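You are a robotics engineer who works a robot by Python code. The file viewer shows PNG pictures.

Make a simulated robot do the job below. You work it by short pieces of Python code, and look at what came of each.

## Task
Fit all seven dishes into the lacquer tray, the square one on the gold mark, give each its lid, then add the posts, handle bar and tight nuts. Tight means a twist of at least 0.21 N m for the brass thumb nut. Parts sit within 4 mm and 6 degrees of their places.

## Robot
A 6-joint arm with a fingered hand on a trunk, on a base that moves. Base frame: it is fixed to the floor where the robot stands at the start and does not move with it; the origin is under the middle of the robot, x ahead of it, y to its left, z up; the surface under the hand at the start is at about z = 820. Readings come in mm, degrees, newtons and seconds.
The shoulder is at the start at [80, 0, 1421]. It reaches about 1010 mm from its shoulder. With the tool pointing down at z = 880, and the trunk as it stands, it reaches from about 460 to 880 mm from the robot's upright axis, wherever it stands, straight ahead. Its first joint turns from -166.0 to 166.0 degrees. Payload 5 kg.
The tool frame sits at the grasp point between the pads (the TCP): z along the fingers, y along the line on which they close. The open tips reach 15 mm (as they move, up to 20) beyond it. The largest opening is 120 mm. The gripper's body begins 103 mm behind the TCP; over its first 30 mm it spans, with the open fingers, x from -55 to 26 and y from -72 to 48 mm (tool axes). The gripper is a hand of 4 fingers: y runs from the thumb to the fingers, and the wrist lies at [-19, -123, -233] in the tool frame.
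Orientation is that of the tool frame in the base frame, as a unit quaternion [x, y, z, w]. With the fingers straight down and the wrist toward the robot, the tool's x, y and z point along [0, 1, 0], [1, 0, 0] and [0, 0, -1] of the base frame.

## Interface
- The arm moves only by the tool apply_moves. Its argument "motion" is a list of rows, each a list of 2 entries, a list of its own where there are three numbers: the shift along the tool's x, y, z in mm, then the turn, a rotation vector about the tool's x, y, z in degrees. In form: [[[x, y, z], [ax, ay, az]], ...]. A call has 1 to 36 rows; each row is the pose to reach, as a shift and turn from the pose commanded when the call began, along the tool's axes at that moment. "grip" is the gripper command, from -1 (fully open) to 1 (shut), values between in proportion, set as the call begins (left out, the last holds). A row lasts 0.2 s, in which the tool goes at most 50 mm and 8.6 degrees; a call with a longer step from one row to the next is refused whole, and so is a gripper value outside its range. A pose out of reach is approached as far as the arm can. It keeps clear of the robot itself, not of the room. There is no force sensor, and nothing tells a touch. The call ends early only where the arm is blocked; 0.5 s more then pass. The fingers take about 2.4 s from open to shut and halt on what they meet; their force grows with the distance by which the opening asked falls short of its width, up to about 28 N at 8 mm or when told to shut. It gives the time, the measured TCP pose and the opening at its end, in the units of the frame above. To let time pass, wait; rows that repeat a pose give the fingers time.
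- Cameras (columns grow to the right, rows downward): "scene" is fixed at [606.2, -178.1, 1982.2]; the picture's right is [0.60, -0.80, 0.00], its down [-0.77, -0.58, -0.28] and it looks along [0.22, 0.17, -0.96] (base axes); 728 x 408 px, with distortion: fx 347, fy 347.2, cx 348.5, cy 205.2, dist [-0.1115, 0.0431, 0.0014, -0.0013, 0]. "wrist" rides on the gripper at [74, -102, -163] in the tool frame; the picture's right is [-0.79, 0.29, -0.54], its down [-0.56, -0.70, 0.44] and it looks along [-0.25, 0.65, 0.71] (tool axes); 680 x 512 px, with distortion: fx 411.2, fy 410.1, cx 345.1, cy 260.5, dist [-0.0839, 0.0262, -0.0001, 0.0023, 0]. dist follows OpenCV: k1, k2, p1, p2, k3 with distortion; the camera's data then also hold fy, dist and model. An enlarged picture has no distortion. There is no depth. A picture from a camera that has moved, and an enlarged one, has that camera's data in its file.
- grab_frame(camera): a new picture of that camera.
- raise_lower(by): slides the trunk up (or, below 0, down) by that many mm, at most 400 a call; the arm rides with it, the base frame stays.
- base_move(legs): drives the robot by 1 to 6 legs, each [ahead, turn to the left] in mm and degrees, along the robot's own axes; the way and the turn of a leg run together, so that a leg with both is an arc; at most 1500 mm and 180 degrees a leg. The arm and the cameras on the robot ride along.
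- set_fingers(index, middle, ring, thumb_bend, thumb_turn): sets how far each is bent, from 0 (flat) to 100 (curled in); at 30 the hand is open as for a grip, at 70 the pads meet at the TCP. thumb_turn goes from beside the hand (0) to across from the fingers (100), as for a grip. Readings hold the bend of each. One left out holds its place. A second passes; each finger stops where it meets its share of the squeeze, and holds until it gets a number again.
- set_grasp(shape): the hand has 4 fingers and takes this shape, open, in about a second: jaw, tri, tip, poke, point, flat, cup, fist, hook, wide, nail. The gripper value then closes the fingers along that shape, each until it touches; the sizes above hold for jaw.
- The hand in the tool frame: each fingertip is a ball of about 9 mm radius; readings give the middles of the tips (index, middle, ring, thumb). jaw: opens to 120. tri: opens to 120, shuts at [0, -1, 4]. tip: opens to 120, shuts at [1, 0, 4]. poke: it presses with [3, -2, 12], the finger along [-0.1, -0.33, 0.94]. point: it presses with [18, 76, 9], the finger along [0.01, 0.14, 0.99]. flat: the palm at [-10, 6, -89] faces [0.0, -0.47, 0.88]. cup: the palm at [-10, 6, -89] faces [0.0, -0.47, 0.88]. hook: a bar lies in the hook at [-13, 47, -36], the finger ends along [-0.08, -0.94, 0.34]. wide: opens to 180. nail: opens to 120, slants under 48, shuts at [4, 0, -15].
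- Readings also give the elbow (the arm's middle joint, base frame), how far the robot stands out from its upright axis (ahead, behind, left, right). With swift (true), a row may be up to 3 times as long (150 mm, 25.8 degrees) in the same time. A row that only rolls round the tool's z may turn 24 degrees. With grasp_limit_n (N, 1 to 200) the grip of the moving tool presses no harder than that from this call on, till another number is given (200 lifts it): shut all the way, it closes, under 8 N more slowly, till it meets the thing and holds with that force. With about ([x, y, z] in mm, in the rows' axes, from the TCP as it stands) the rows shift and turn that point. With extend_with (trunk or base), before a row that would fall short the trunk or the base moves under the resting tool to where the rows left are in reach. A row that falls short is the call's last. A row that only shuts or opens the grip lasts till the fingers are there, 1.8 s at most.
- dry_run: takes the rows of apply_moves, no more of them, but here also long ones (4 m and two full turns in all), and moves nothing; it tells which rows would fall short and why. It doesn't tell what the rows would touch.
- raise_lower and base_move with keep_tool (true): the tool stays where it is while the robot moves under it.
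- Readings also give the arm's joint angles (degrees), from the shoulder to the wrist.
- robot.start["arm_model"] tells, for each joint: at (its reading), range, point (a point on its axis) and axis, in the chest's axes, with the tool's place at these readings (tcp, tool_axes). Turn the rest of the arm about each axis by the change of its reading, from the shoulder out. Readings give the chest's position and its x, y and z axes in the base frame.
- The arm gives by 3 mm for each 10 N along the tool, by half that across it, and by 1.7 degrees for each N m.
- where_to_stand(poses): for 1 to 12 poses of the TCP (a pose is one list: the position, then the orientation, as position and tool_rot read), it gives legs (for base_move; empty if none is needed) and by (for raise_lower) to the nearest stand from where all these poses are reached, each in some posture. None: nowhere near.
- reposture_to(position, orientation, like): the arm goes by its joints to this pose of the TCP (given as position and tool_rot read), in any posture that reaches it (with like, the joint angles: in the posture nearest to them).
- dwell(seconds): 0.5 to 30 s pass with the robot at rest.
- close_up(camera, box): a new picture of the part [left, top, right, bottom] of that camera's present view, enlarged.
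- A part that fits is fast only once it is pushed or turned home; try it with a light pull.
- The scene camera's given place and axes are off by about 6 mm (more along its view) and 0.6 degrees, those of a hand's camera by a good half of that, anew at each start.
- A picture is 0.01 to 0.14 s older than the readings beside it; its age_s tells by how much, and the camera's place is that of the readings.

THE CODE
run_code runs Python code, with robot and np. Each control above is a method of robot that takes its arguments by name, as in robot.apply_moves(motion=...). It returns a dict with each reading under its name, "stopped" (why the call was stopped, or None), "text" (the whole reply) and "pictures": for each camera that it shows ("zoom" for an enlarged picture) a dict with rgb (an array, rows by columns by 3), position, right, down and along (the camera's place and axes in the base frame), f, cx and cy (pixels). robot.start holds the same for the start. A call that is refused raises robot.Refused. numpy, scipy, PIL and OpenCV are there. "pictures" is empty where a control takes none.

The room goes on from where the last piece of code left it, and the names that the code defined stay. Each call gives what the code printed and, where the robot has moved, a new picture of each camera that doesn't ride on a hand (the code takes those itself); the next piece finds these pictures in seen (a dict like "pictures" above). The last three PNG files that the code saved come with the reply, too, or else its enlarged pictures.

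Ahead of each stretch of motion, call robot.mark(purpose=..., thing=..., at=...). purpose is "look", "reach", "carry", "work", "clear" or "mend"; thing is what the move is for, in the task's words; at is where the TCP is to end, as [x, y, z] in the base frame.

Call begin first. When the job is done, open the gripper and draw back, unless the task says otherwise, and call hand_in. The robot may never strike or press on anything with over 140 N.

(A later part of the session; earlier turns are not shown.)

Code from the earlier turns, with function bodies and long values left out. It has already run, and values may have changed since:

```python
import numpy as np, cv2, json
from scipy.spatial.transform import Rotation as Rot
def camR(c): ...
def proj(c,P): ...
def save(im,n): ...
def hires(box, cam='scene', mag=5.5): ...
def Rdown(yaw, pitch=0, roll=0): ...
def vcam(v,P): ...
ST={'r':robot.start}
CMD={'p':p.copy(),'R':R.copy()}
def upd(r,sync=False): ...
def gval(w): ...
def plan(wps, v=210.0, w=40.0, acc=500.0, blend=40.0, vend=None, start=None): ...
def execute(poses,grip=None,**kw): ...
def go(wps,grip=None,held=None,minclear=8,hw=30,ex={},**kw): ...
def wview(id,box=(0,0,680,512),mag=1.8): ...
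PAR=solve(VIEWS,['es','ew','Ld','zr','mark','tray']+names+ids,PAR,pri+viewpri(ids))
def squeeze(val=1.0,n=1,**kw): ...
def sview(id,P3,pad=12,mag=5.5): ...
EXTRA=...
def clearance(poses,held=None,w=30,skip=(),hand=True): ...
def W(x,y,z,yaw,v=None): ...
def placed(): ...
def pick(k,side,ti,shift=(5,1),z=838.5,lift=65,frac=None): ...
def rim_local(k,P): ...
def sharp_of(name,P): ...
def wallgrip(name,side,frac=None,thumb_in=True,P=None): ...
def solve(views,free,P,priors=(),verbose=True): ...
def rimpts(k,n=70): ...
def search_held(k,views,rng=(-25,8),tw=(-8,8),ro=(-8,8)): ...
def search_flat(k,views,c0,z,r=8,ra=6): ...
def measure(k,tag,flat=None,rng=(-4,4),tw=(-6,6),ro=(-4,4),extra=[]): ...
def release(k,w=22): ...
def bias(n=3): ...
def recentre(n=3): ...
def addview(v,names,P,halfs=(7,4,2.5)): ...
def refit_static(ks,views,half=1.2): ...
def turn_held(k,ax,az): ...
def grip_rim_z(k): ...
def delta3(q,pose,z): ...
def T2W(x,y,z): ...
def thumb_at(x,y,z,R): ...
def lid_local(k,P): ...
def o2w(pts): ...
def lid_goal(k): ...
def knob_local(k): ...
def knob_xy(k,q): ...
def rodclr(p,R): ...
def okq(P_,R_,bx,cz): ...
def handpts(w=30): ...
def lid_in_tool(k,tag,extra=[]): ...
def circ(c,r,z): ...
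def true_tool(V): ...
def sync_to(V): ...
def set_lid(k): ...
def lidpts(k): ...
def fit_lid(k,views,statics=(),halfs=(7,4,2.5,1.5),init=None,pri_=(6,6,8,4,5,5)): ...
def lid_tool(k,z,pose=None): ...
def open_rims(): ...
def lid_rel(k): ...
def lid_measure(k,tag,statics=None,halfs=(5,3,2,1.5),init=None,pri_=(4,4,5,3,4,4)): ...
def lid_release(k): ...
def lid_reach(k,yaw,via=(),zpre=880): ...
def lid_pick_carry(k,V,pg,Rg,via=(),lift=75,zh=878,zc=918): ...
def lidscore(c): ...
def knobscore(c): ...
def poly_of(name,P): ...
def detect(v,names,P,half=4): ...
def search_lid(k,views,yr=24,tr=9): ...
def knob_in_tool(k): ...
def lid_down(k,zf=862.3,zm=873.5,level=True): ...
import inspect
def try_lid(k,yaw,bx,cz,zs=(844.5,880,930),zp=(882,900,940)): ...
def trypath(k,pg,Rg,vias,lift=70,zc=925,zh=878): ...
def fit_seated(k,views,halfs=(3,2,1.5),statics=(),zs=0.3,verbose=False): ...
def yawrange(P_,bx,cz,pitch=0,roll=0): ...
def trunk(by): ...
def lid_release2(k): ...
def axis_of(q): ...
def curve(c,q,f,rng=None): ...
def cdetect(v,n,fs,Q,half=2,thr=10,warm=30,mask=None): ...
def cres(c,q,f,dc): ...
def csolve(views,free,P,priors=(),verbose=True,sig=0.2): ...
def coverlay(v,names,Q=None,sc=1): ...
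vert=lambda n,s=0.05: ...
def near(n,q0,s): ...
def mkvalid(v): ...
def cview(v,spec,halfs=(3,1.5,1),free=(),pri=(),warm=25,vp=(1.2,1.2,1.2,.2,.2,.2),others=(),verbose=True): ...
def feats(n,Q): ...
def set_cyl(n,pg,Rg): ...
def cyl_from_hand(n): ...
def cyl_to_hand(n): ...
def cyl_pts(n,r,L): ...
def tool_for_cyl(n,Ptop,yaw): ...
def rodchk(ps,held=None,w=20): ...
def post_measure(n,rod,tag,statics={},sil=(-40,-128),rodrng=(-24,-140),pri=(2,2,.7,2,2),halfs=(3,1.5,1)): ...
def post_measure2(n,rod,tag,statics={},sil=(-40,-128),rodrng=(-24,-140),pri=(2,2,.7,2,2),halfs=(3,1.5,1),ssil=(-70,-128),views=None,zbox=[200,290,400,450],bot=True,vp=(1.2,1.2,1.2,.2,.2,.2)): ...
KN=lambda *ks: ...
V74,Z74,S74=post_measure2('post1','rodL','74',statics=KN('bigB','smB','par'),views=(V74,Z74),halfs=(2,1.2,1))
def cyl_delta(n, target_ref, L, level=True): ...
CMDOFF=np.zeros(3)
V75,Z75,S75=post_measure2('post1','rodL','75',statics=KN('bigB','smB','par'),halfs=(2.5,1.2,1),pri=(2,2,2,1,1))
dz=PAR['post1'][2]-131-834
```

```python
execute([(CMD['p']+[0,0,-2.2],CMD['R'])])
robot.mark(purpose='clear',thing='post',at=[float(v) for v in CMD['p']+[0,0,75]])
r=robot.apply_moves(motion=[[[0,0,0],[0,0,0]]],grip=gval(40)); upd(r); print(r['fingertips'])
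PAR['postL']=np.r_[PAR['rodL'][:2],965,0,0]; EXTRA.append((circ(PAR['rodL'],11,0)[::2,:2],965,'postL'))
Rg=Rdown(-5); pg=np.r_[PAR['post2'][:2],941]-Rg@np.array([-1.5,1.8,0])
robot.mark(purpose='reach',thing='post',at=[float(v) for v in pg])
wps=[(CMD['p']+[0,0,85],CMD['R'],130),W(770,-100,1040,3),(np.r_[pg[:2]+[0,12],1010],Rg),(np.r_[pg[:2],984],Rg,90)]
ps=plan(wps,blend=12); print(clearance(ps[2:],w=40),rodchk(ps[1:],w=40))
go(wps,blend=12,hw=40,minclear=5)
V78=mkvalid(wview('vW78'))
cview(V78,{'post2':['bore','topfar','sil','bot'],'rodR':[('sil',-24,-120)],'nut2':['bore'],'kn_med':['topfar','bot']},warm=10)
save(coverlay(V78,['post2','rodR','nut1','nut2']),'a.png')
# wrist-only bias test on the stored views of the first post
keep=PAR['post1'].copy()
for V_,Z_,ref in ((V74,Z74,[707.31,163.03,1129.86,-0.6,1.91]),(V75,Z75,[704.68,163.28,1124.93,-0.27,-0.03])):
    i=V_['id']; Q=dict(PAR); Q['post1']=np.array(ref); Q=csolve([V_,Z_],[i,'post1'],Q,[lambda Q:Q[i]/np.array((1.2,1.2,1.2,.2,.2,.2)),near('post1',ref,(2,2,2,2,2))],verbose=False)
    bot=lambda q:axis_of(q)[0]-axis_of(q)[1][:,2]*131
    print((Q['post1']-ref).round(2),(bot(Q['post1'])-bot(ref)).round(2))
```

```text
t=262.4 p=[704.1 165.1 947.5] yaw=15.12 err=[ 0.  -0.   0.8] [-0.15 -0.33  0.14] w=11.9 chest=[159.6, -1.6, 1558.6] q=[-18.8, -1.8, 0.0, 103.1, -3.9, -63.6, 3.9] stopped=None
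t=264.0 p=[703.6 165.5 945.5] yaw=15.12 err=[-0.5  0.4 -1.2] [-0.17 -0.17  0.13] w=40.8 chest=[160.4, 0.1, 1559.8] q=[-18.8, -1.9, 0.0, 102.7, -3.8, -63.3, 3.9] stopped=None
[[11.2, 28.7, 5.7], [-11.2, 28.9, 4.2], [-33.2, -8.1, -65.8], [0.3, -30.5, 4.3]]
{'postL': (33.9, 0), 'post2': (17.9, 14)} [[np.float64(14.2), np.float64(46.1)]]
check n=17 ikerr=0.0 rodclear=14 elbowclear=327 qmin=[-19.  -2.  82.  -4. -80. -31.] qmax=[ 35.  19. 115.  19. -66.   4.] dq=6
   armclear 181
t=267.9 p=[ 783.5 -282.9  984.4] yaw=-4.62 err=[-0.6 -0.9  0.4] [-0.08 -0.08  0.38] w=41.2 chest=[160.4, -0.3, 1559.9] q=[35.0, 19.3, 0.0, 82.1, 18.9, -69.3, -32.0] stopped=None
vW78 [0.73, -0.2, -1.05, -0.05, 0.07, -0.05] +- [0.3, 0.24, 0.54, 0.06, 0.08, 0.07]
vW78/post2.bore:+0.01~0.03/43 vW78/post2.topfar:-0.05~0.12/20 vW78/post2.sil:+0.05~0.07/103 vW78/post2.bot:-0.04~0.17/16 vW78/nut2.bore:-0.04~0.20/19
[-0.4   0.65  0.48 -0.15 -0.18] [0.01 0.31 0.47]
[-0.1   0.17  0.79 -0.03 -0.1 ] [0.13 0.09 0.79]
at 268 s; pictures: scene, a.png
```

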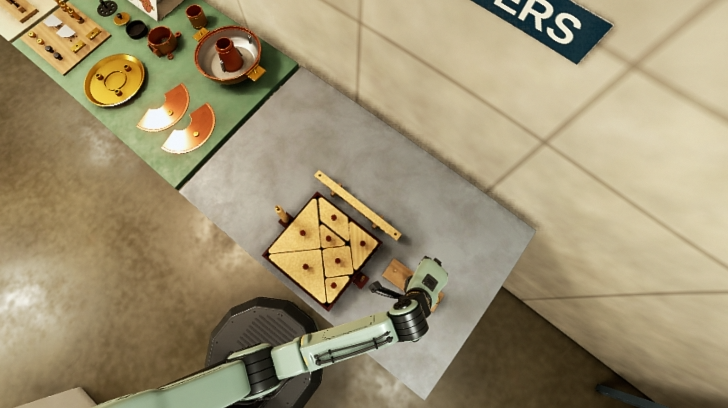

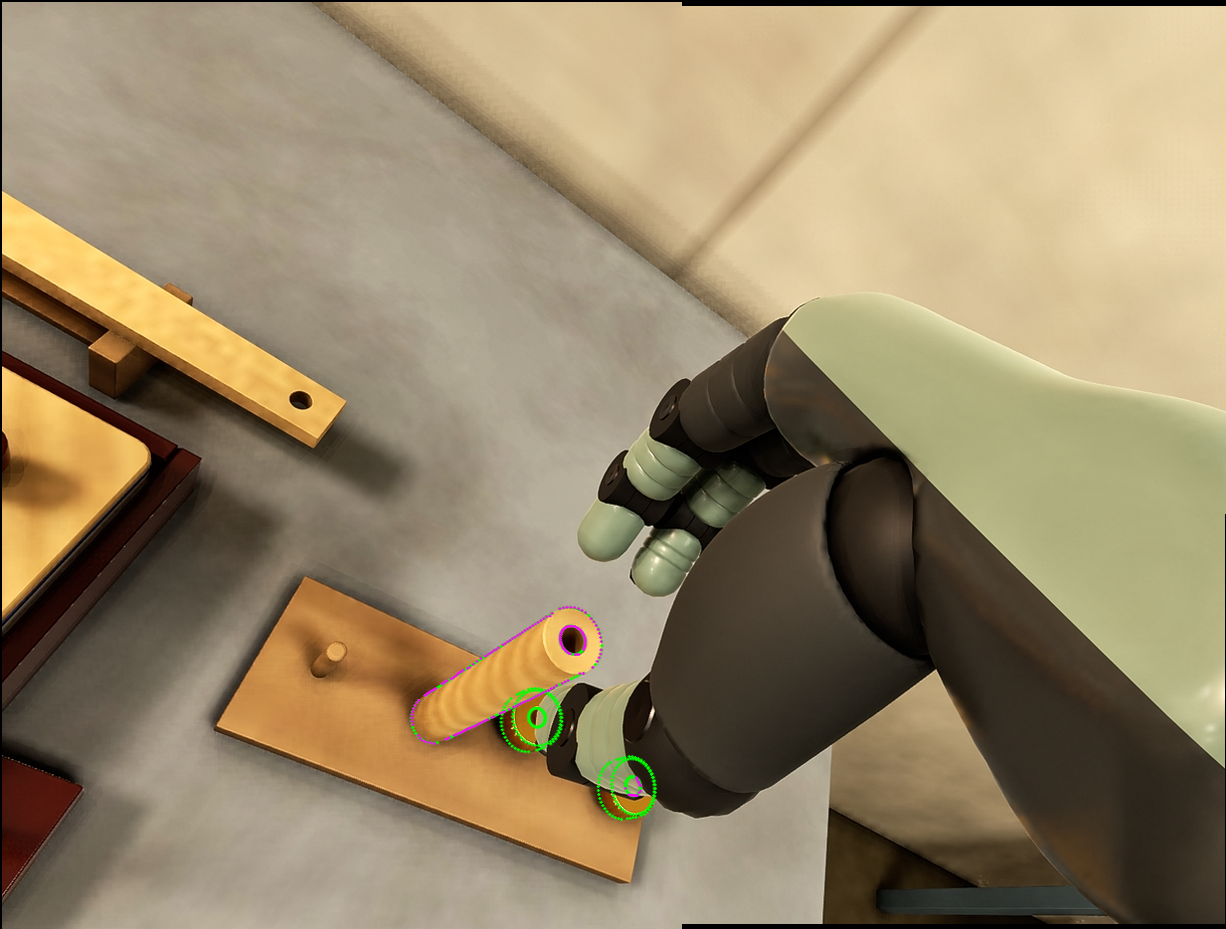

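```python
sync_to(V78)
go([(pg+[0,0,18],Rg),(pg,Rg)],v=80,blend=5,hw=40)
squeeze(n=4,grasp_limit_n=10)
set_cyl('post2',pg,Rg)
EXTRA[:]=[e for e in EXTRA if e[2]!='post2']
hp=cyl_pts('post2',11,131); pp,Rp=tool_for_cyl('post2',[*PAR['rodR'][:2],991.6+131+8],-10)
robot.mark(purpose='carry',thing='post',at=[float(v) for v in pp-[0,0,165]])
wps=[(CMD['p']+[0,0,45],CMD['R'],90),(CMD['p']+[0,0,90],CMD['R']),(np.r_[pp[:2]+[36,-48],pp[2]+22],Rp),(pp+[0,0,12],Rp),(pp,Rp,60)]
ps=plan(wps,blend=12,v=200,acc=450); print(clearance(ps[2:],hp,w=14),rodchk(ps[:-1],hp))
go(wps,blend=12,v=200,acc=450,hw=14)
V79,Z79,_=post_measure2('post2','rodR','79',statics=KN('sq','smB','par','med'),ssil=None,pri=(2,2,1,2.5,2.5),halfs=(4,2.5,1.2,1))
```

```text
cmd->true [-0.8 -0.7  1.5] [ 0.01 -0.1   0.4 ]
check n=4 ikerr=0.0 rodclear=94 elbowclear=332 qmin=[ 35.  19.  75.  19. -68. -34.] qmax=[ 35.  19.  81.  20. -63. -32.] dq=2
   armclear 167
t=269.0 p=[ 784.4 -284.9  938.5] yaw=-4.62 err=[ 0.3 -2.9 -2.5] [0.   0.   0.38] w=41.0 chest=[160.5, -0.3, 1559.9] q=[34.9, 19.3, 0.0, 74.4, 19.9, -62.0, -34.6] stopped=None
t=271.3 p=[ 784.3 -284.8  938.9] yaw=-4.62 err=[ 0.2 -2.8 -2.1] [-0.16  0.01  0.38] w=13.0 chest=[160.4, -0.1, 1559.9] q=[34.8, 19.2, 0.0, 74.5, 19.9, -62.0, -34.6] stopped=None
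[[10.5, 14.0, 4.5], [-10.6, 17.3, 4.8], [-33.6, -6.6, -73.9], [-0.1, -16.6, 2.2]] [66.0, 65.0, 100.0, 66.0, 100.0]
{'board': (23.9, 0)} [[np.float64(325.9), np.float64(98.4)], [np.float64(311.1), np.float64(13.7)]]
check n=11 ikerr=0.0 rodclear=99 elbowclear=328 qmin=[ 26.   6.  77.   9. -96. -33.] qmax=[ 35.  20. 125.  19. -64. -12.] dq=8
   armclear 176
t=274.0 p=[ 694.8 -158.8 1112.7] yaw=-9.90 err=[ 1.   0.8 -1.8] [-0.15 -0.21  0.1 ] w=13.1 chest=[160.6, -0.2, 1559.9] q=[25.4, 5.6, 0.0, 123.9, 9.2, -93.3, -12.0] stopped=None
vW79 [-1.05, 0.33, 0.92, -0.1, -0.32, -0.03] +- [0.68, 0.63, 0.47, 0.08, 0.1, 0.06]
post2 [697.42, -159.19, 1129.8, -1.24, 0.93] +- [0.62, 0.58, 0.75, 0.14, 0.17]
vW79/post2.bore:+0.04~0.05/46 vW79/post2.sil:+0.07~0.08/75 vW79/post2.bot:-0.00~0.02/21 vW79/rodR.sil:+0.00~0.04/101 vW79/kn_sq.topfar:+0.09~0.10/20 vW79/kn_sq.bot:-0.06~0.10/16 vW79/kn_smB.topfar:+0.05~0.05/22 vW79/kn_smB.bot:-0.02~0.06/16 vW79/kn_par.topfar:+0.11~0.11/16 vW79/kn_par.bot:+0.02~0.10/8 vW79/kn_med.topfar:-0.26~0.26/15 vW79/kn_med.bot:+0.29~0.32/15
bottom-rodtip [ 0.   -0.62  7.43] top-rod [  2.12   2.21 138.2 ] held [  0.31   2.12 -17.74] [ 0.02   0.021 -1.   ] [[10.5, 14.0, 4.5], [-11.7, 15.0, 3.9], [-33.2, -4.7, -78.3], [-0.1, -16.6, 2.2]]
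at 274 s; pictures: scene, a.png, b.png
```

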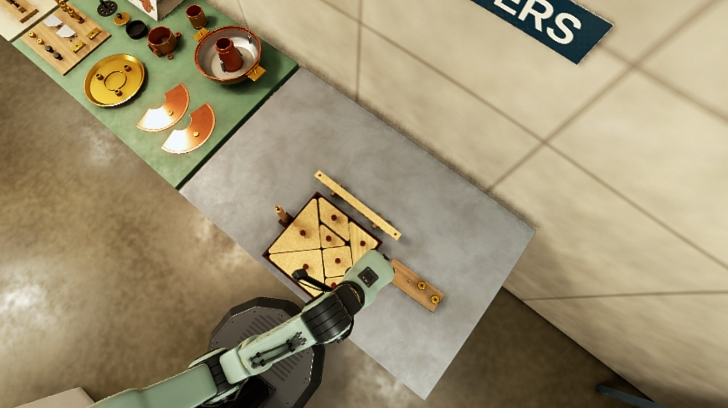

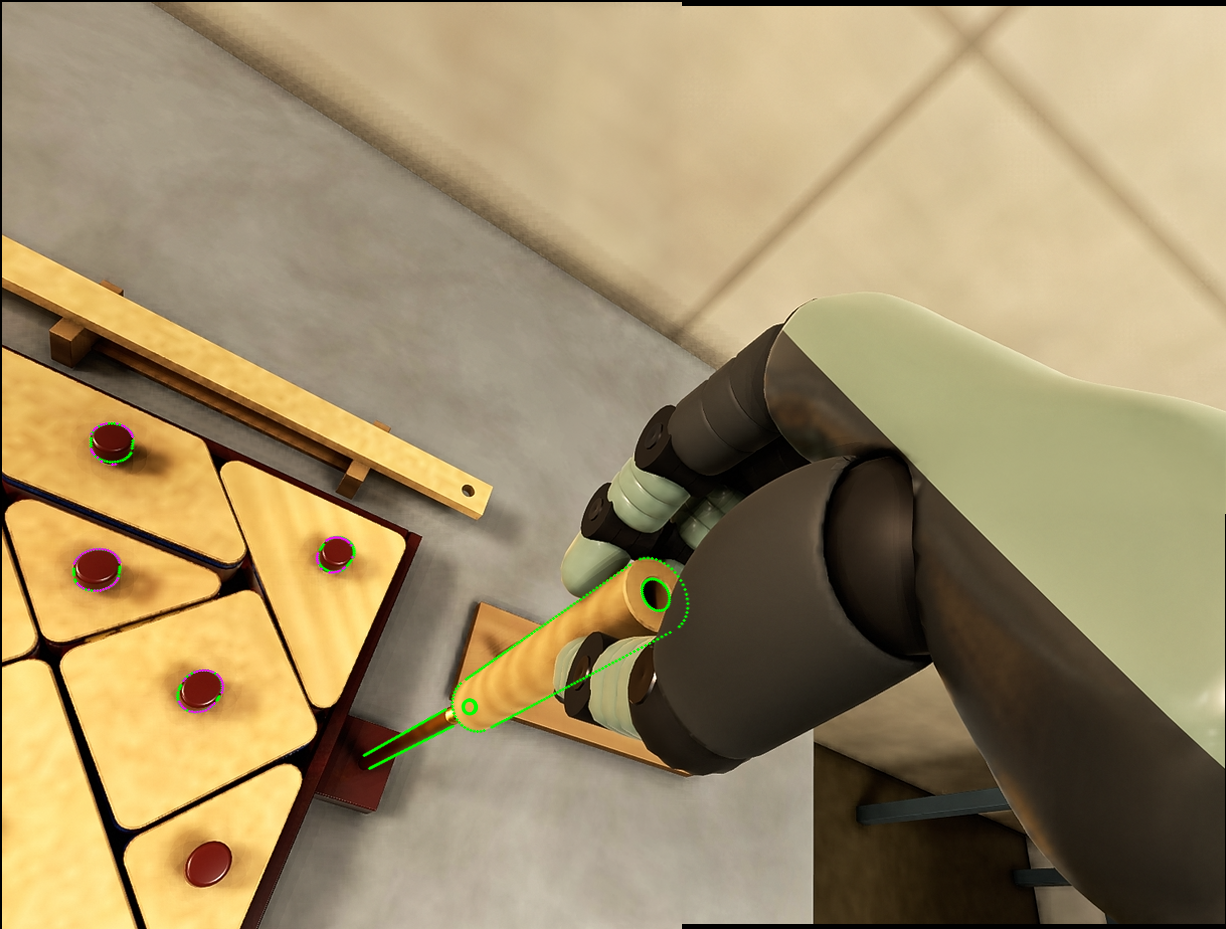

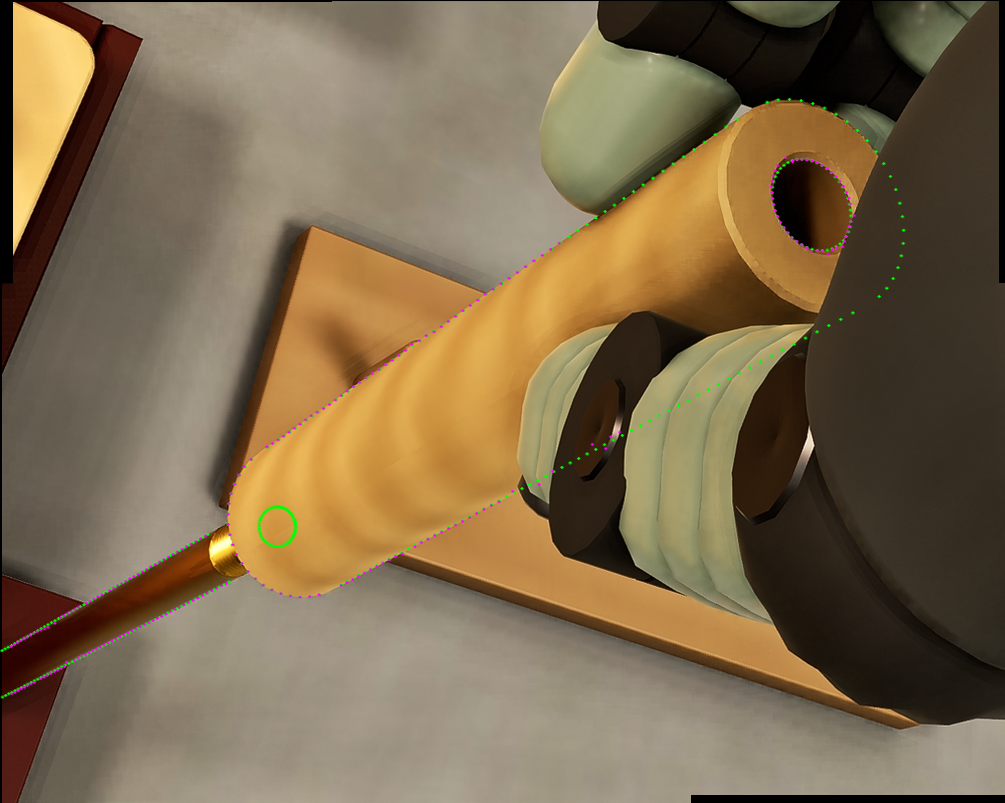

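```python
go([cyl_delta('post2',PAR['rodR'][:3]+[0,0,2.2],131)],v=20,w=6,blend=1,hw=14)
V80,Z80,_=post_measure2('post2','rodR','80',statics=KN('sq','smB','par'),ssil=None,pri=(2,2,1,1,1),halfs=(2.5,1.2,1))
def ringpic(Z,rod,z=975.4):
    c=vcam(Z,PAR); uv=proj(c,circ(PAR[rod],3.9,z)); m=uv.mean(0).astype(int); im=cv2.resize(Z['c']['rgb'][m[1]-50:m[1]+50,m[0]-50:m[0]+50],None,fx=4,fy=4,interpolation=cv2.INTER_CUBIC)
    for p in (uv-(m-50)+.5)*4-.5: cv2.circle(im,tuple(p.round().astype(int).tolist()),2,(0,255,0),-1)
    return im
save(np.hstack([ringpic(Z74,'rodL'),ringpic(Z75,'rodL'),ringpic(Z79,'rodR'),ringpic(Z80,'rodR')]),'a.png')
```

```text
check n=2 ikerr=0.0 rodclear=100 elbowclear=338 qmin=[ 26.   5. 124.  10. -93. -12.] qmax=[ 27.   5. 124.  11. -93. -12.] dq=1
   armclear 306
t=274.7 p=[ 693.2 -160.7 1108. ] yaw=-9.83 err=[ 1.3  0.8 -1.4] [-0.01 -0.22  0.18] w=13.1 chest=[160.0, 0.0, 1559.8] q=[26.8, 4.9, 0.0, 123.5, 11.4, -91.9, -12.3] stopped=None
vW80 [0.22, 0.55, 0.19, 0.04, -0.07, -0.15] +- [0.68, 0.61, 0.53, 0.09, 0.11, 0.06]
post2 [694.9, -160.88, 1125.51, 0.14, -0.0] +- [0.61, 0.54, 0.74, 0.14, 0.16]
vW80/post2.bore:-0.02~0.05/47 vW80/post2.sil:-0.00~0.03/69 vW80/post2.bot:-0.01~0.02/20 vW80/rodR.sil:-0.00~0.05/112 vW80/kn_sq.topfar:-0.01~0.02/23 vW80/kn_sq.bot:+0.02~0.02/14 vW80/kn_smB.topfar:+0.04~0.04/22 vW80/kn_smB.bot:-0.01~0.10/15 vW80/kn_par.topfar:+0.01~0.05/21 vW80/kn_par.bot:+0.01~0.06/8
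bottom-rodtip [-0.39  0.85  3.08] top-rod [ -0.4    0.52 133.91] held [  1.29   2.27 -17.68] [ 0.024  0.017 -1.   ] [[10.5, 14.0, 4.5], [-11.7, 15.0, 3.9], [-33.2, -4.7, -78.3], [-0.1, -16.6, 2.2]]
at 275 s; pictures: scene, b.png, a.png
```

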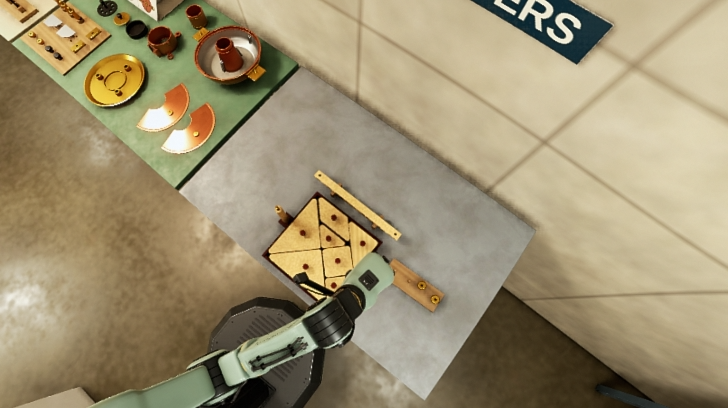

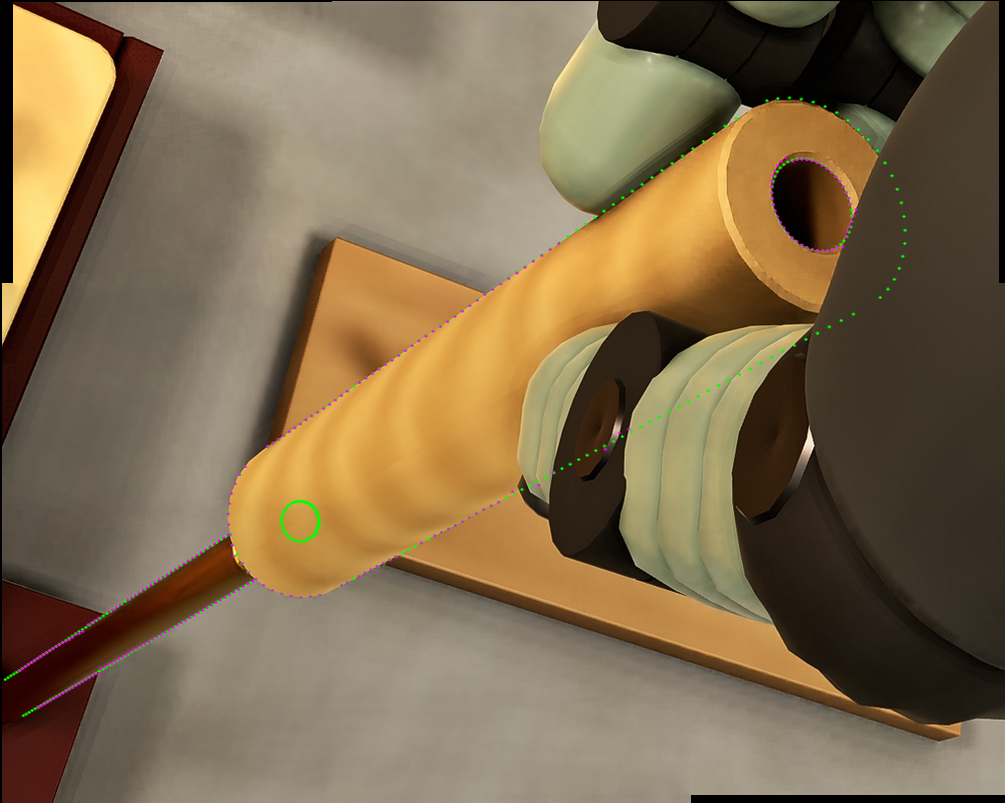

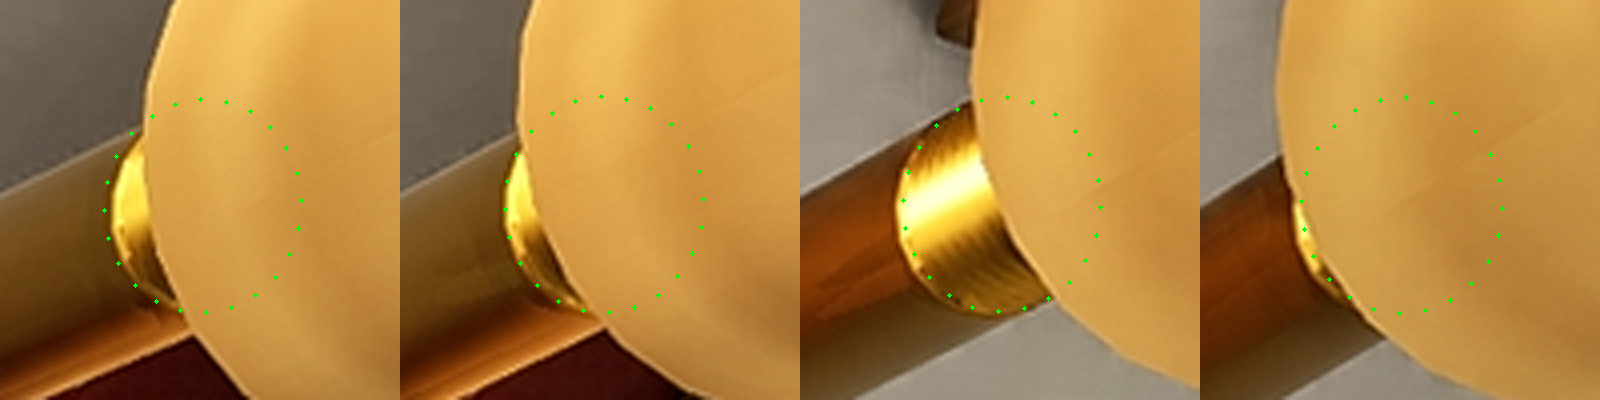

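```python
go([(CMD['p']+[0.2,-0.6,-2],CMD['R']),(CMD['p']+[0.2,-0.6,-26],CMD['R'])],v=25,blend=1,hw=14)
V81,Z81,_=post_measure2('post2','rodR','81',statics=KN('sq','smB','par'),ssil=None,pri=(2,2,2,1,1),halfs=(2.5,1.2,1),rodrng=(-50,-140))
```

```text
check n=6 ikerr=0.0 rodclear=74 elbowclear=340 qmin=[ 27.   3. 121.  11. -92. -13.] qmax=[ 27.   5. 123.  11. -88. -12.] dq=1
   armclear 289
t=276.4 p=[ 695.1 -163.3 1085.6] yaw=-9.83 err=[ 3.  -1.2  2.2] [-0.18 -0.37  0.18] w=13.4 chest=[159.6, -0.5, 1559.8] q=[27.1, 3.3, 0.0, 121.0, 11.5, -87.6, -13.4] stopped=None
vW81 [-0.6, -0.02, 1.01, 0.01, -0.05, -0.11] +- [0.67, 0.62, 0.52, 0.09, 0.11, 0.07]
post2 [696.15, -163.98, 1105.36, 0.71, 0.39] +- [0.71, 0.65, 0.98, 0.17, 0.19]
vW81/post2.bore:+0.01~0.08/37 vW81/post2.sil:+0.03~0.05/76 vW81/post2.bot:-0.00~0.01/20 vW81/rodR.sil:+0.05~0.06/85 vW81/kn_sq.topfar:-0.02~0.03/23 vW81/kn_sq.bot:+0.02~0.04/16 vW81/kn_smB.topfar:+0.02~0.03/23 vW81/kn_smB.bot:-0.02~0.08/14 vW81/kn_par.topfar:-0.00~0.05/22 vW81/kn_par.bot:-0.04~0.04/5
bottom-rodtip [ -0.04  -0.97 -17.05] top-rod [  0.85  -2.58 113.76] held [ -0.17   1.03 -20.72] [ 0.013  0.029 -0.999] [[10.5, 14.0, 4.5], [-11.7, 15.0, 3.9], [-33.2, -4.7, -78.3], [0.3, -15.9, 2.6]]
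at 276 s; pictures: scene, a.png, b.png
```

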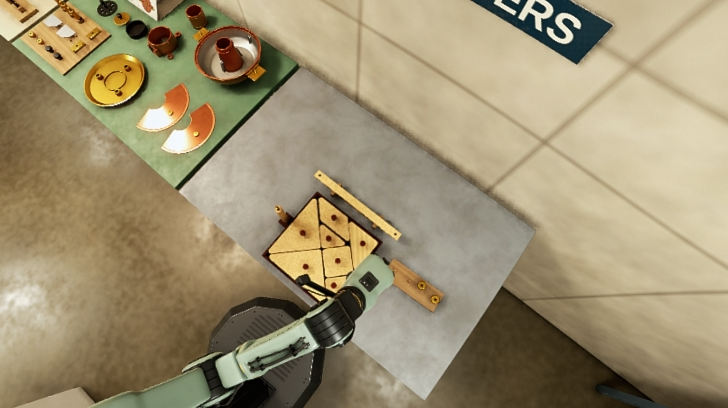

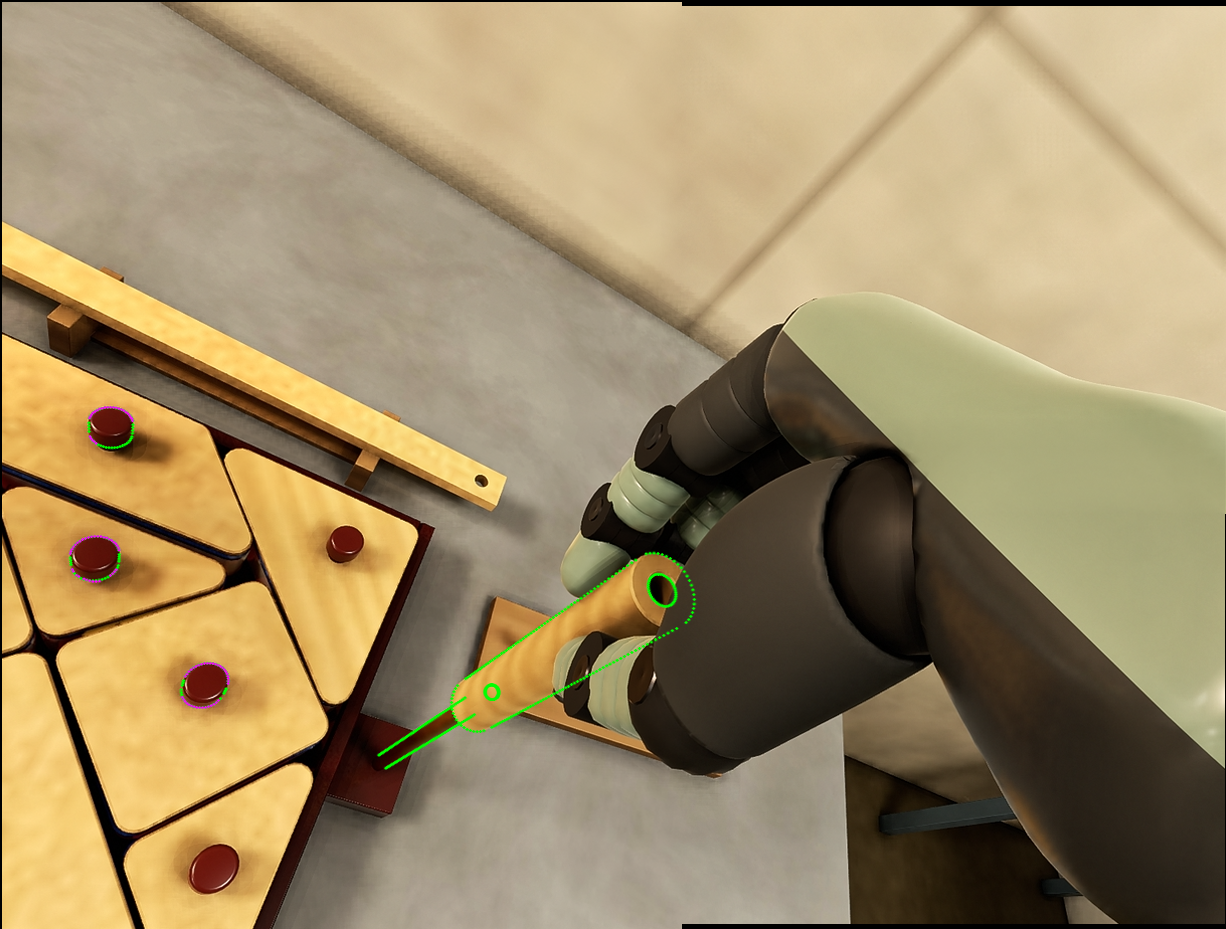

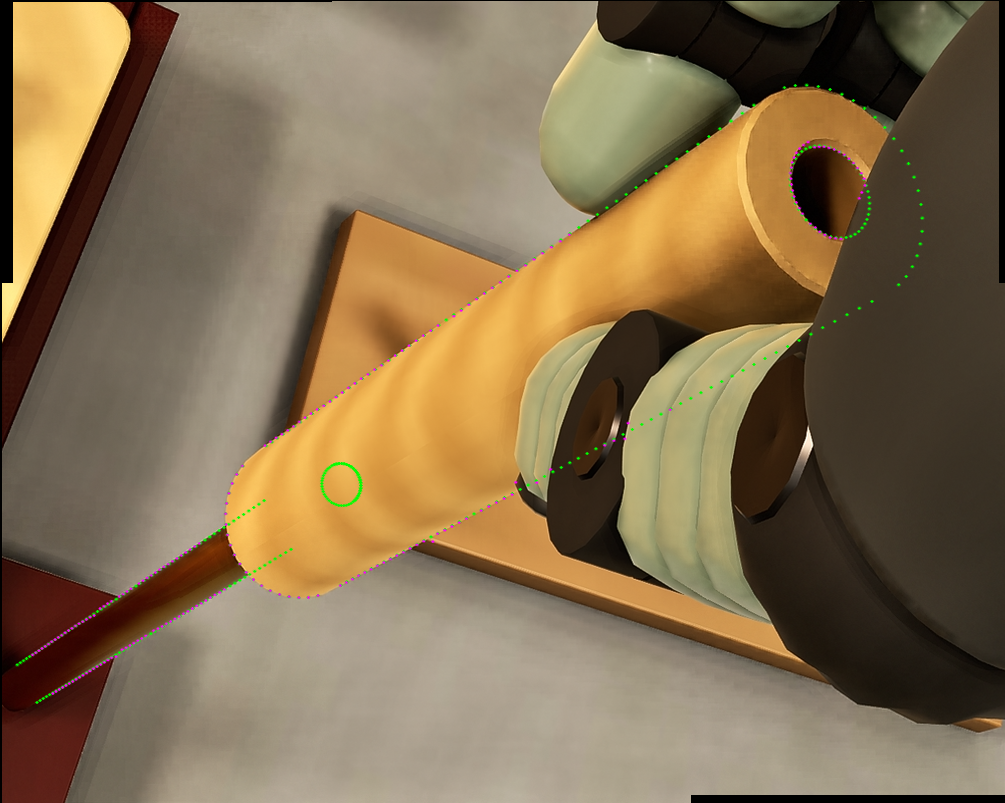

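```python
go([(CMD['p']+[-0.7,2.0,1.0],CMD['R']),(CMD['p']+[-0.7,2.0,-6],CMD['R'])],v=15,blend=0,hw=14)
V82,Z82,_=post_measure2('post2','rodR','82',statics=KN('sq','smB','par'),ssil=None,pri=(2,2,2,1,1),halfs=(2.5,1.2,1),rodrng=(-55,-140))
```

```text
check n=4 ikerr=0.0 rodclear=68 elbowclear=345 qmin=[ 27.   2. 121.  11. -88. -13.] qmax=[ 27.   3. 121.  11. -87. -13.] dq=0
   armclear 285
t=277.6 p=[ 692.5 -161.1 1075.9] yaw=-9.99 err=[ 1.1 -1.  -1.5] [-0.24 -0.12  0.02] w=13.2 chest=[160.3, 0.7, 1559.5] q=[26.8, 2.5, 0.0, 120.3, 11.3, -86.4, -13.4] stopped=None
vW82 [0.01, 0.59, 0.27, -0.01, -0.03, -0.2] +- [0.67, 0.62, 0.51, 0.09, 0.11, 0.07]
post2 [695.13, -160.74, 1096.34, -0.04, 0.18] +- [0.7, 0.64, 0.98, 0.17, 0.19]
vW82/post2.bore:-0.03~0.08/40 vW82/post2.sil:+0.03~0.04/74 vW82/post2.bot:-0.00~0.03/20 vW82/rodR.sil:-0.03~0.08/79 vW82/kn_sq.topfar:-0.01~0.02/23 vW82/kn_sq.bot:+0.03~0.04/17 vW82/kn_smB.topfar:+0.04~0.04/23 vW82/kn_smB.bot:-0.03~0.08/16 vW82/kn_par.topfar:-0.00~0.04/22 vW82/kn_par.bot:-0.01~0.04/7
bottom-rodtip [ -0.59   0.57 -26.08] top-rod [ -0.17   0.66 104.74] held [  1.65   3.08 -20.84] [ 0.024  0.019 -1.   ] [[10.5, 14.0, 4.5], [-11.7, 15.0, 3.9], [-33.2, -4.7, -78.3], [0.3, -16.3, 2.4]]
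at 278 s; pictures: scene, a.png, b.png
```

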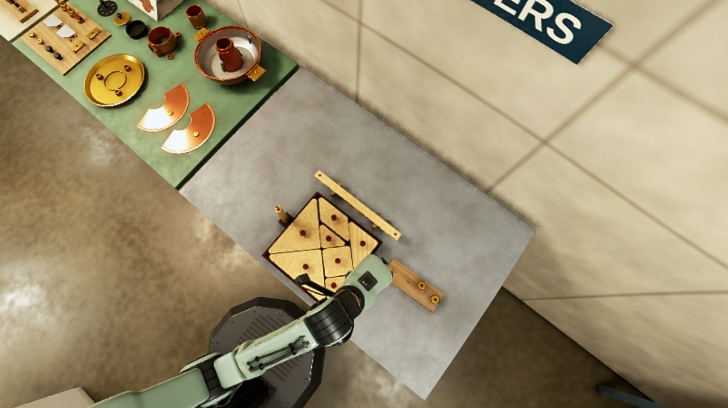

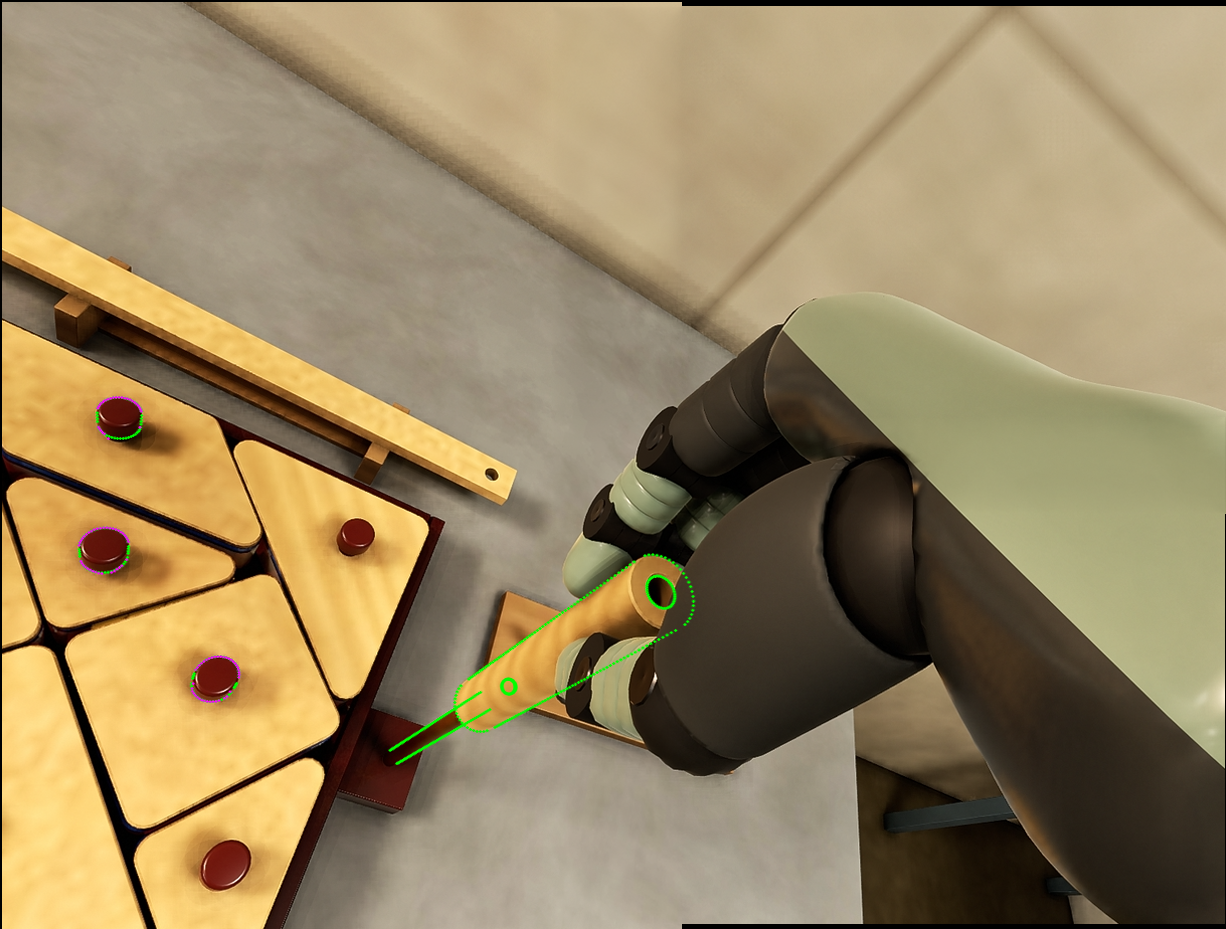

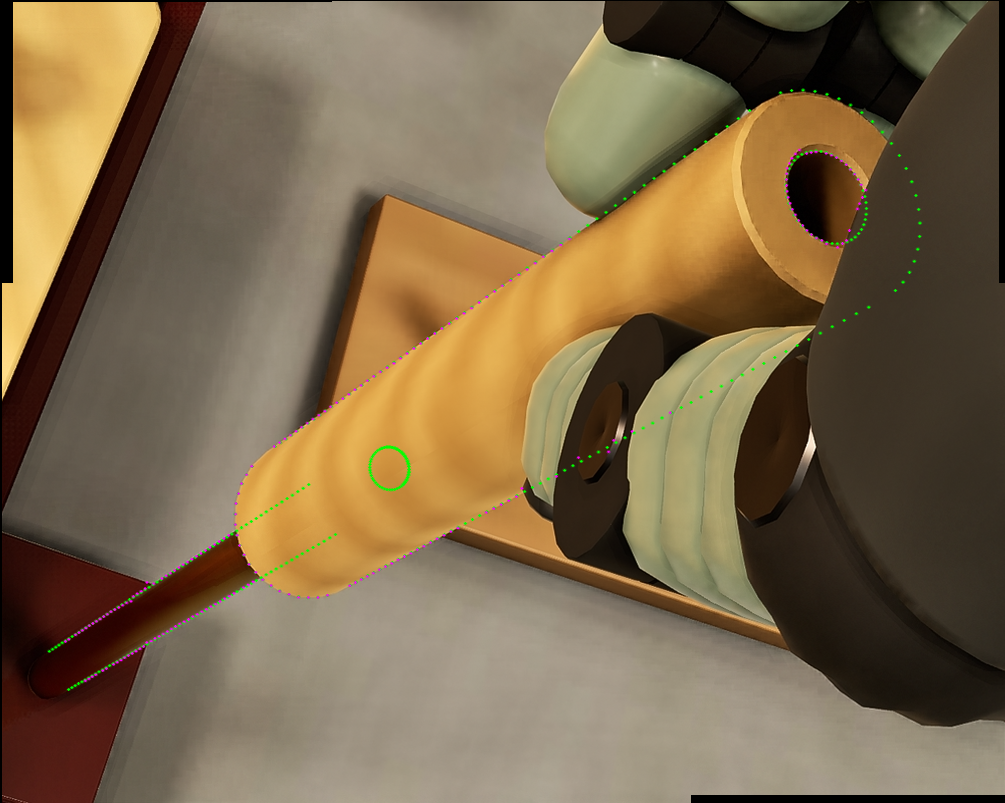

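```python
dz=PAR['post2'][2]-131-834
go([(CMD['p']+[0,0,-dz+12],CMD['R']),(CMD['p']+[0,0,-dz],CMD['R'],25)],v=65,blend=1,hw=14,minclear=-4,ex=dict(grasp_limit_n=6))
V83,Z83,_=post_measure2('post2','rodR','83',statics=KN('sq','med'),ssil=None,pri=(2,2,3,1,1),halfs=(2.5,1.2,1),rodrng=None)
```

```text
check n=12 ikerr=0.0 rodclear=2 elbowclear=347 qmin=[ 27.  -2. 103.  11. -85. -18.] qmax=[ 27.   2. 119.  13. -65. -14.] dq=2
   armclear 172
t=280.3 p=[ 692.6 -160.7  946.8] yaw=-9.83 err=[ 1.2 -0.6  0.7] [-0.17 -0.21  0.18] w=14.9 chest=[159.9, 0.8, 1559.7] q=[26.9, -2.4, 0.0, 102.9, 12.6, -64.6, -18.2] stopped=None
vW83 [0.03, 0.32, -2.02, 0.01, -0.18, -0.19] +- [0.73, 0.67, 0.37, 0.12, 0.14, 0.13]
post2 [693.43, -160.6, 968.51, -0.25, -0.2] +- [0.76, 0.67, 1.2, 0.22, 0.23]
vW83/post2.bore:+0.00~0.22/36 vW83/post2.sil:+0.05~0.10/73 vW83/post2.bot:-0.01~0.05/12 vW83/kn_sq.topfar:+0.12~0.12/23 vW83/kn_sq.bot:+0.02~0.05/13 vW83/kn_med.topfar:-0.02~0.03/20 vW83/kn_med.bot:+0.05~0.05/12
bottom-rodtip [  -1.41    0.23 -153.91] top-rod [ -1.87   0.8  -23.09] held [  0.84   2.64 -20.11] [ 0.026  0.015 -1.   ] [[11.4, 13.6, 3.6], [-11.7, 15.0, 3.9], [-33.2, -4.7, -78.3], [0.3, -16.3, 2.4]]
at 280 s; pictures: scene, a.png, b.png
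```

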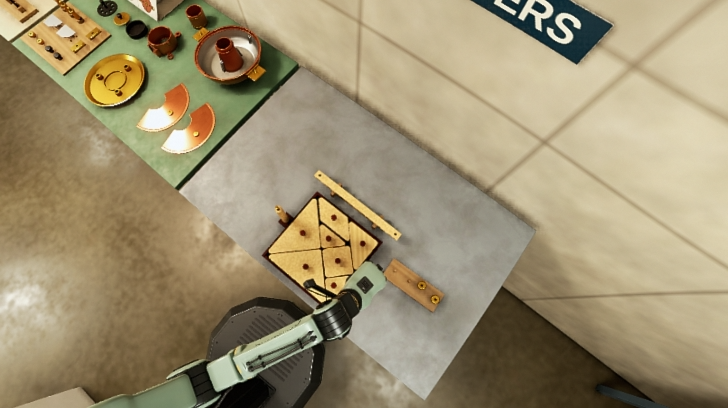

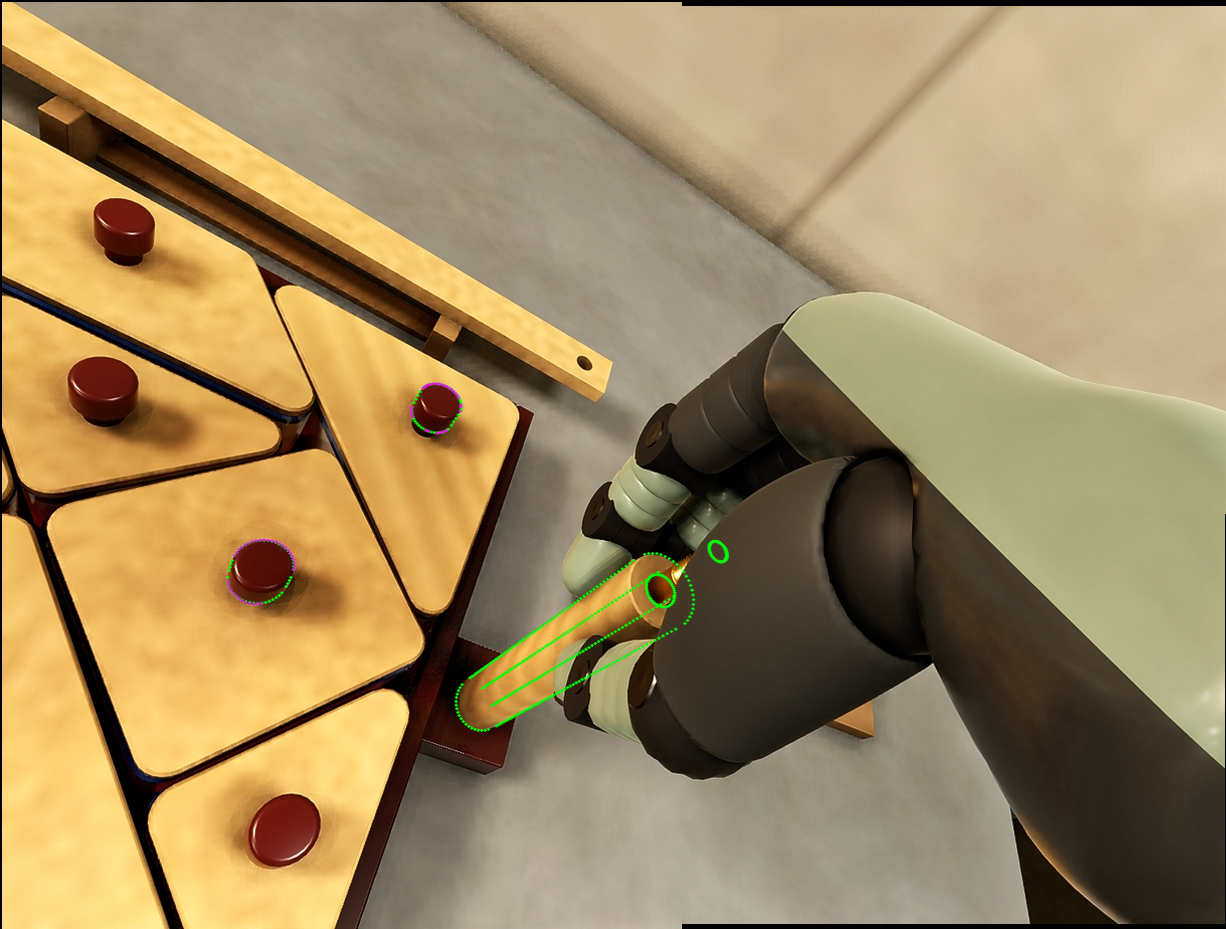

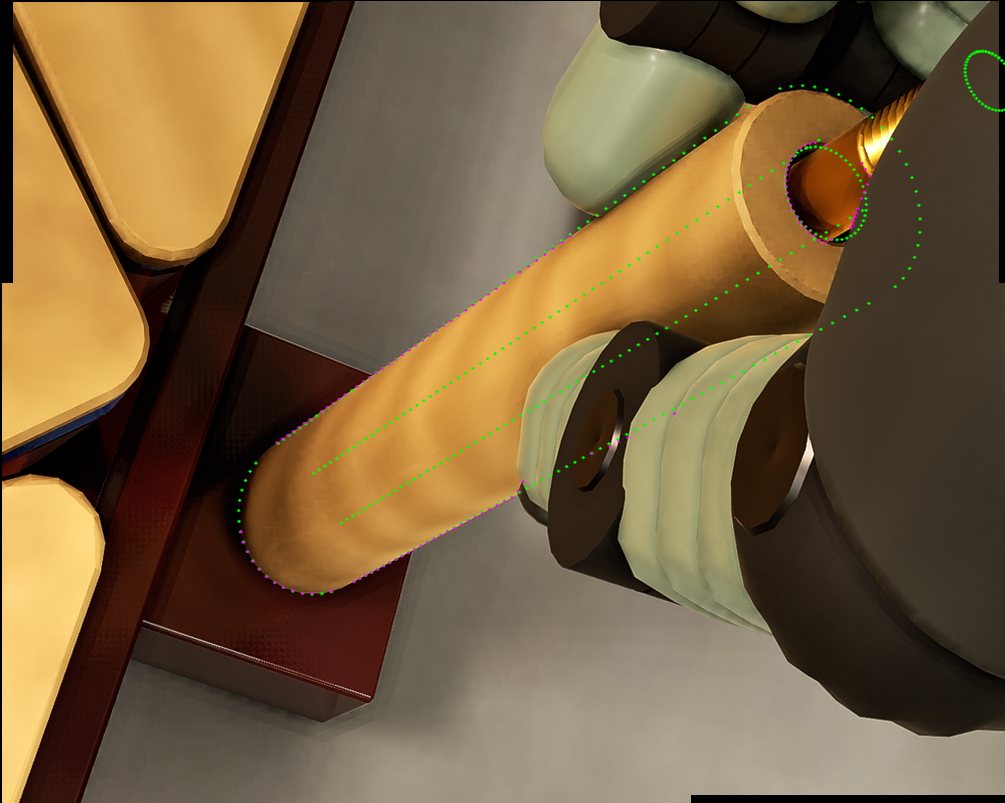

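```python
_axis0,_curve0,_cres0,_feats1=axis_of,curve,cres,feats
def axis_of(q):
    if len(q)==6: return np.array(q[:3],float),Rot.from_rotvec(np.radians([q[3],q[4],0])).as_matrix()@Rot.from_euler('z',q[5],degrees=True).as_matrix()
    return _axis0(q)
def feats(n,Q):
    if n.startswith('bar'):
        L,Wd,T,sp,r=Q['dbar']; a,b=Wd/2,L/2; F={}
        for s,nm in ((1,'far'),(-1,'near')):
            for z,zn in ((-0.3,'t'),(-T+0.3,'b')): F[nm+zn]=('line',[s*a,-b+3,z],[s*a,b-3,z],[s,0,0])
        for s,nm in ((1,'L'),(-1,'R')):
            for z,zn in ((-0.3,'t'),(-T+0.3,'b')): F['end'+nm+zn]=('line',[-a+2,s*b,z],[a-2,s*b,z],[0,s,0])
            F['bore'+nm]=('circ2',[0,s*sp/2,0],r,'all')
        return F
    return _feats1(n,Q)
def curve(c,q,f,rng=None):
    if f[0]=='line':
        C,R=axis_of(q); A,B=np.array(f[1],float),np.array(f[2],float); ln=np.linalg.norm(B-A); T=(B-A)/ln
        s=np.linspace(0,ln,max(8,int(ln/4))) if rng is None else np.linspace(rng[0],rng[1],max(6,int(abs(rng[1]-rng[0])/3)))+ln/2
        Pp=C+(A+s[:,None]*T)@R.T; return Pp,np.tile(R@T,(len(Pp),1)),np.tile(R@np.array(f[3],float),(len(Pp),1))
    if f[0]=='circ2':
        C,R=axis_of(q); return _curve0(c,np.r_[C+R@np.array(f[1],float),q[3:5]],('circ',0,f[2],f[3]))
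    return _curve0(c,q,f,rng)
def cres(c,q,f,dc):
    if f[0]=='line':
        C,R=axis_of(q); A=C+R@np.array(f[1],float); T=R@(np.array(f[2],float)-f[1]); d=dc@camR(c); m=np.cross(d,T); m/=np.linalg.norm(m,axis=1,keepdims=True)
        return (m@(np.asarray(c['position'])-A))*np.sign(m@(R@np.array(f[3],float)))
    if f[0]=='circ2':
        C,R=axis_of(q); return _cres0(c,np.r_[C+R@np.array(f[1],float),q[3:5]],('circ',0,f[2],f[3]),dc)
    return _cres0(c,q,f,dc)
src=inspect.getsource(cdetect).replace("if fid=='bore' else","if fid.startswith('bore') else"); exec(src)
SBAR=mkvalid(sview('vSBAR',np.array([[860,-185,816],[910,-185,850],[910,195,850],[860,195,816]]),pad=4,mag=6))
cS=vcam(SBAR,PAR); save(SBAR['c']['rgb'],'a.png')
print(proj(cS,[[883,165,850],[883,-160,850]]))
BV83=mkvalid(dict(id='vW83',kind='wrist',c=hires([0,0,360,240],cam='wrist',mag=3.5),r=ST['r'])); save(BV83['c']['rgb'],'b.png')
```

```text
[[128.0587982   89.54764489]
 [592.42513913 423.6557587 ]]
at 280 s; pictures: a.png, b.png
```

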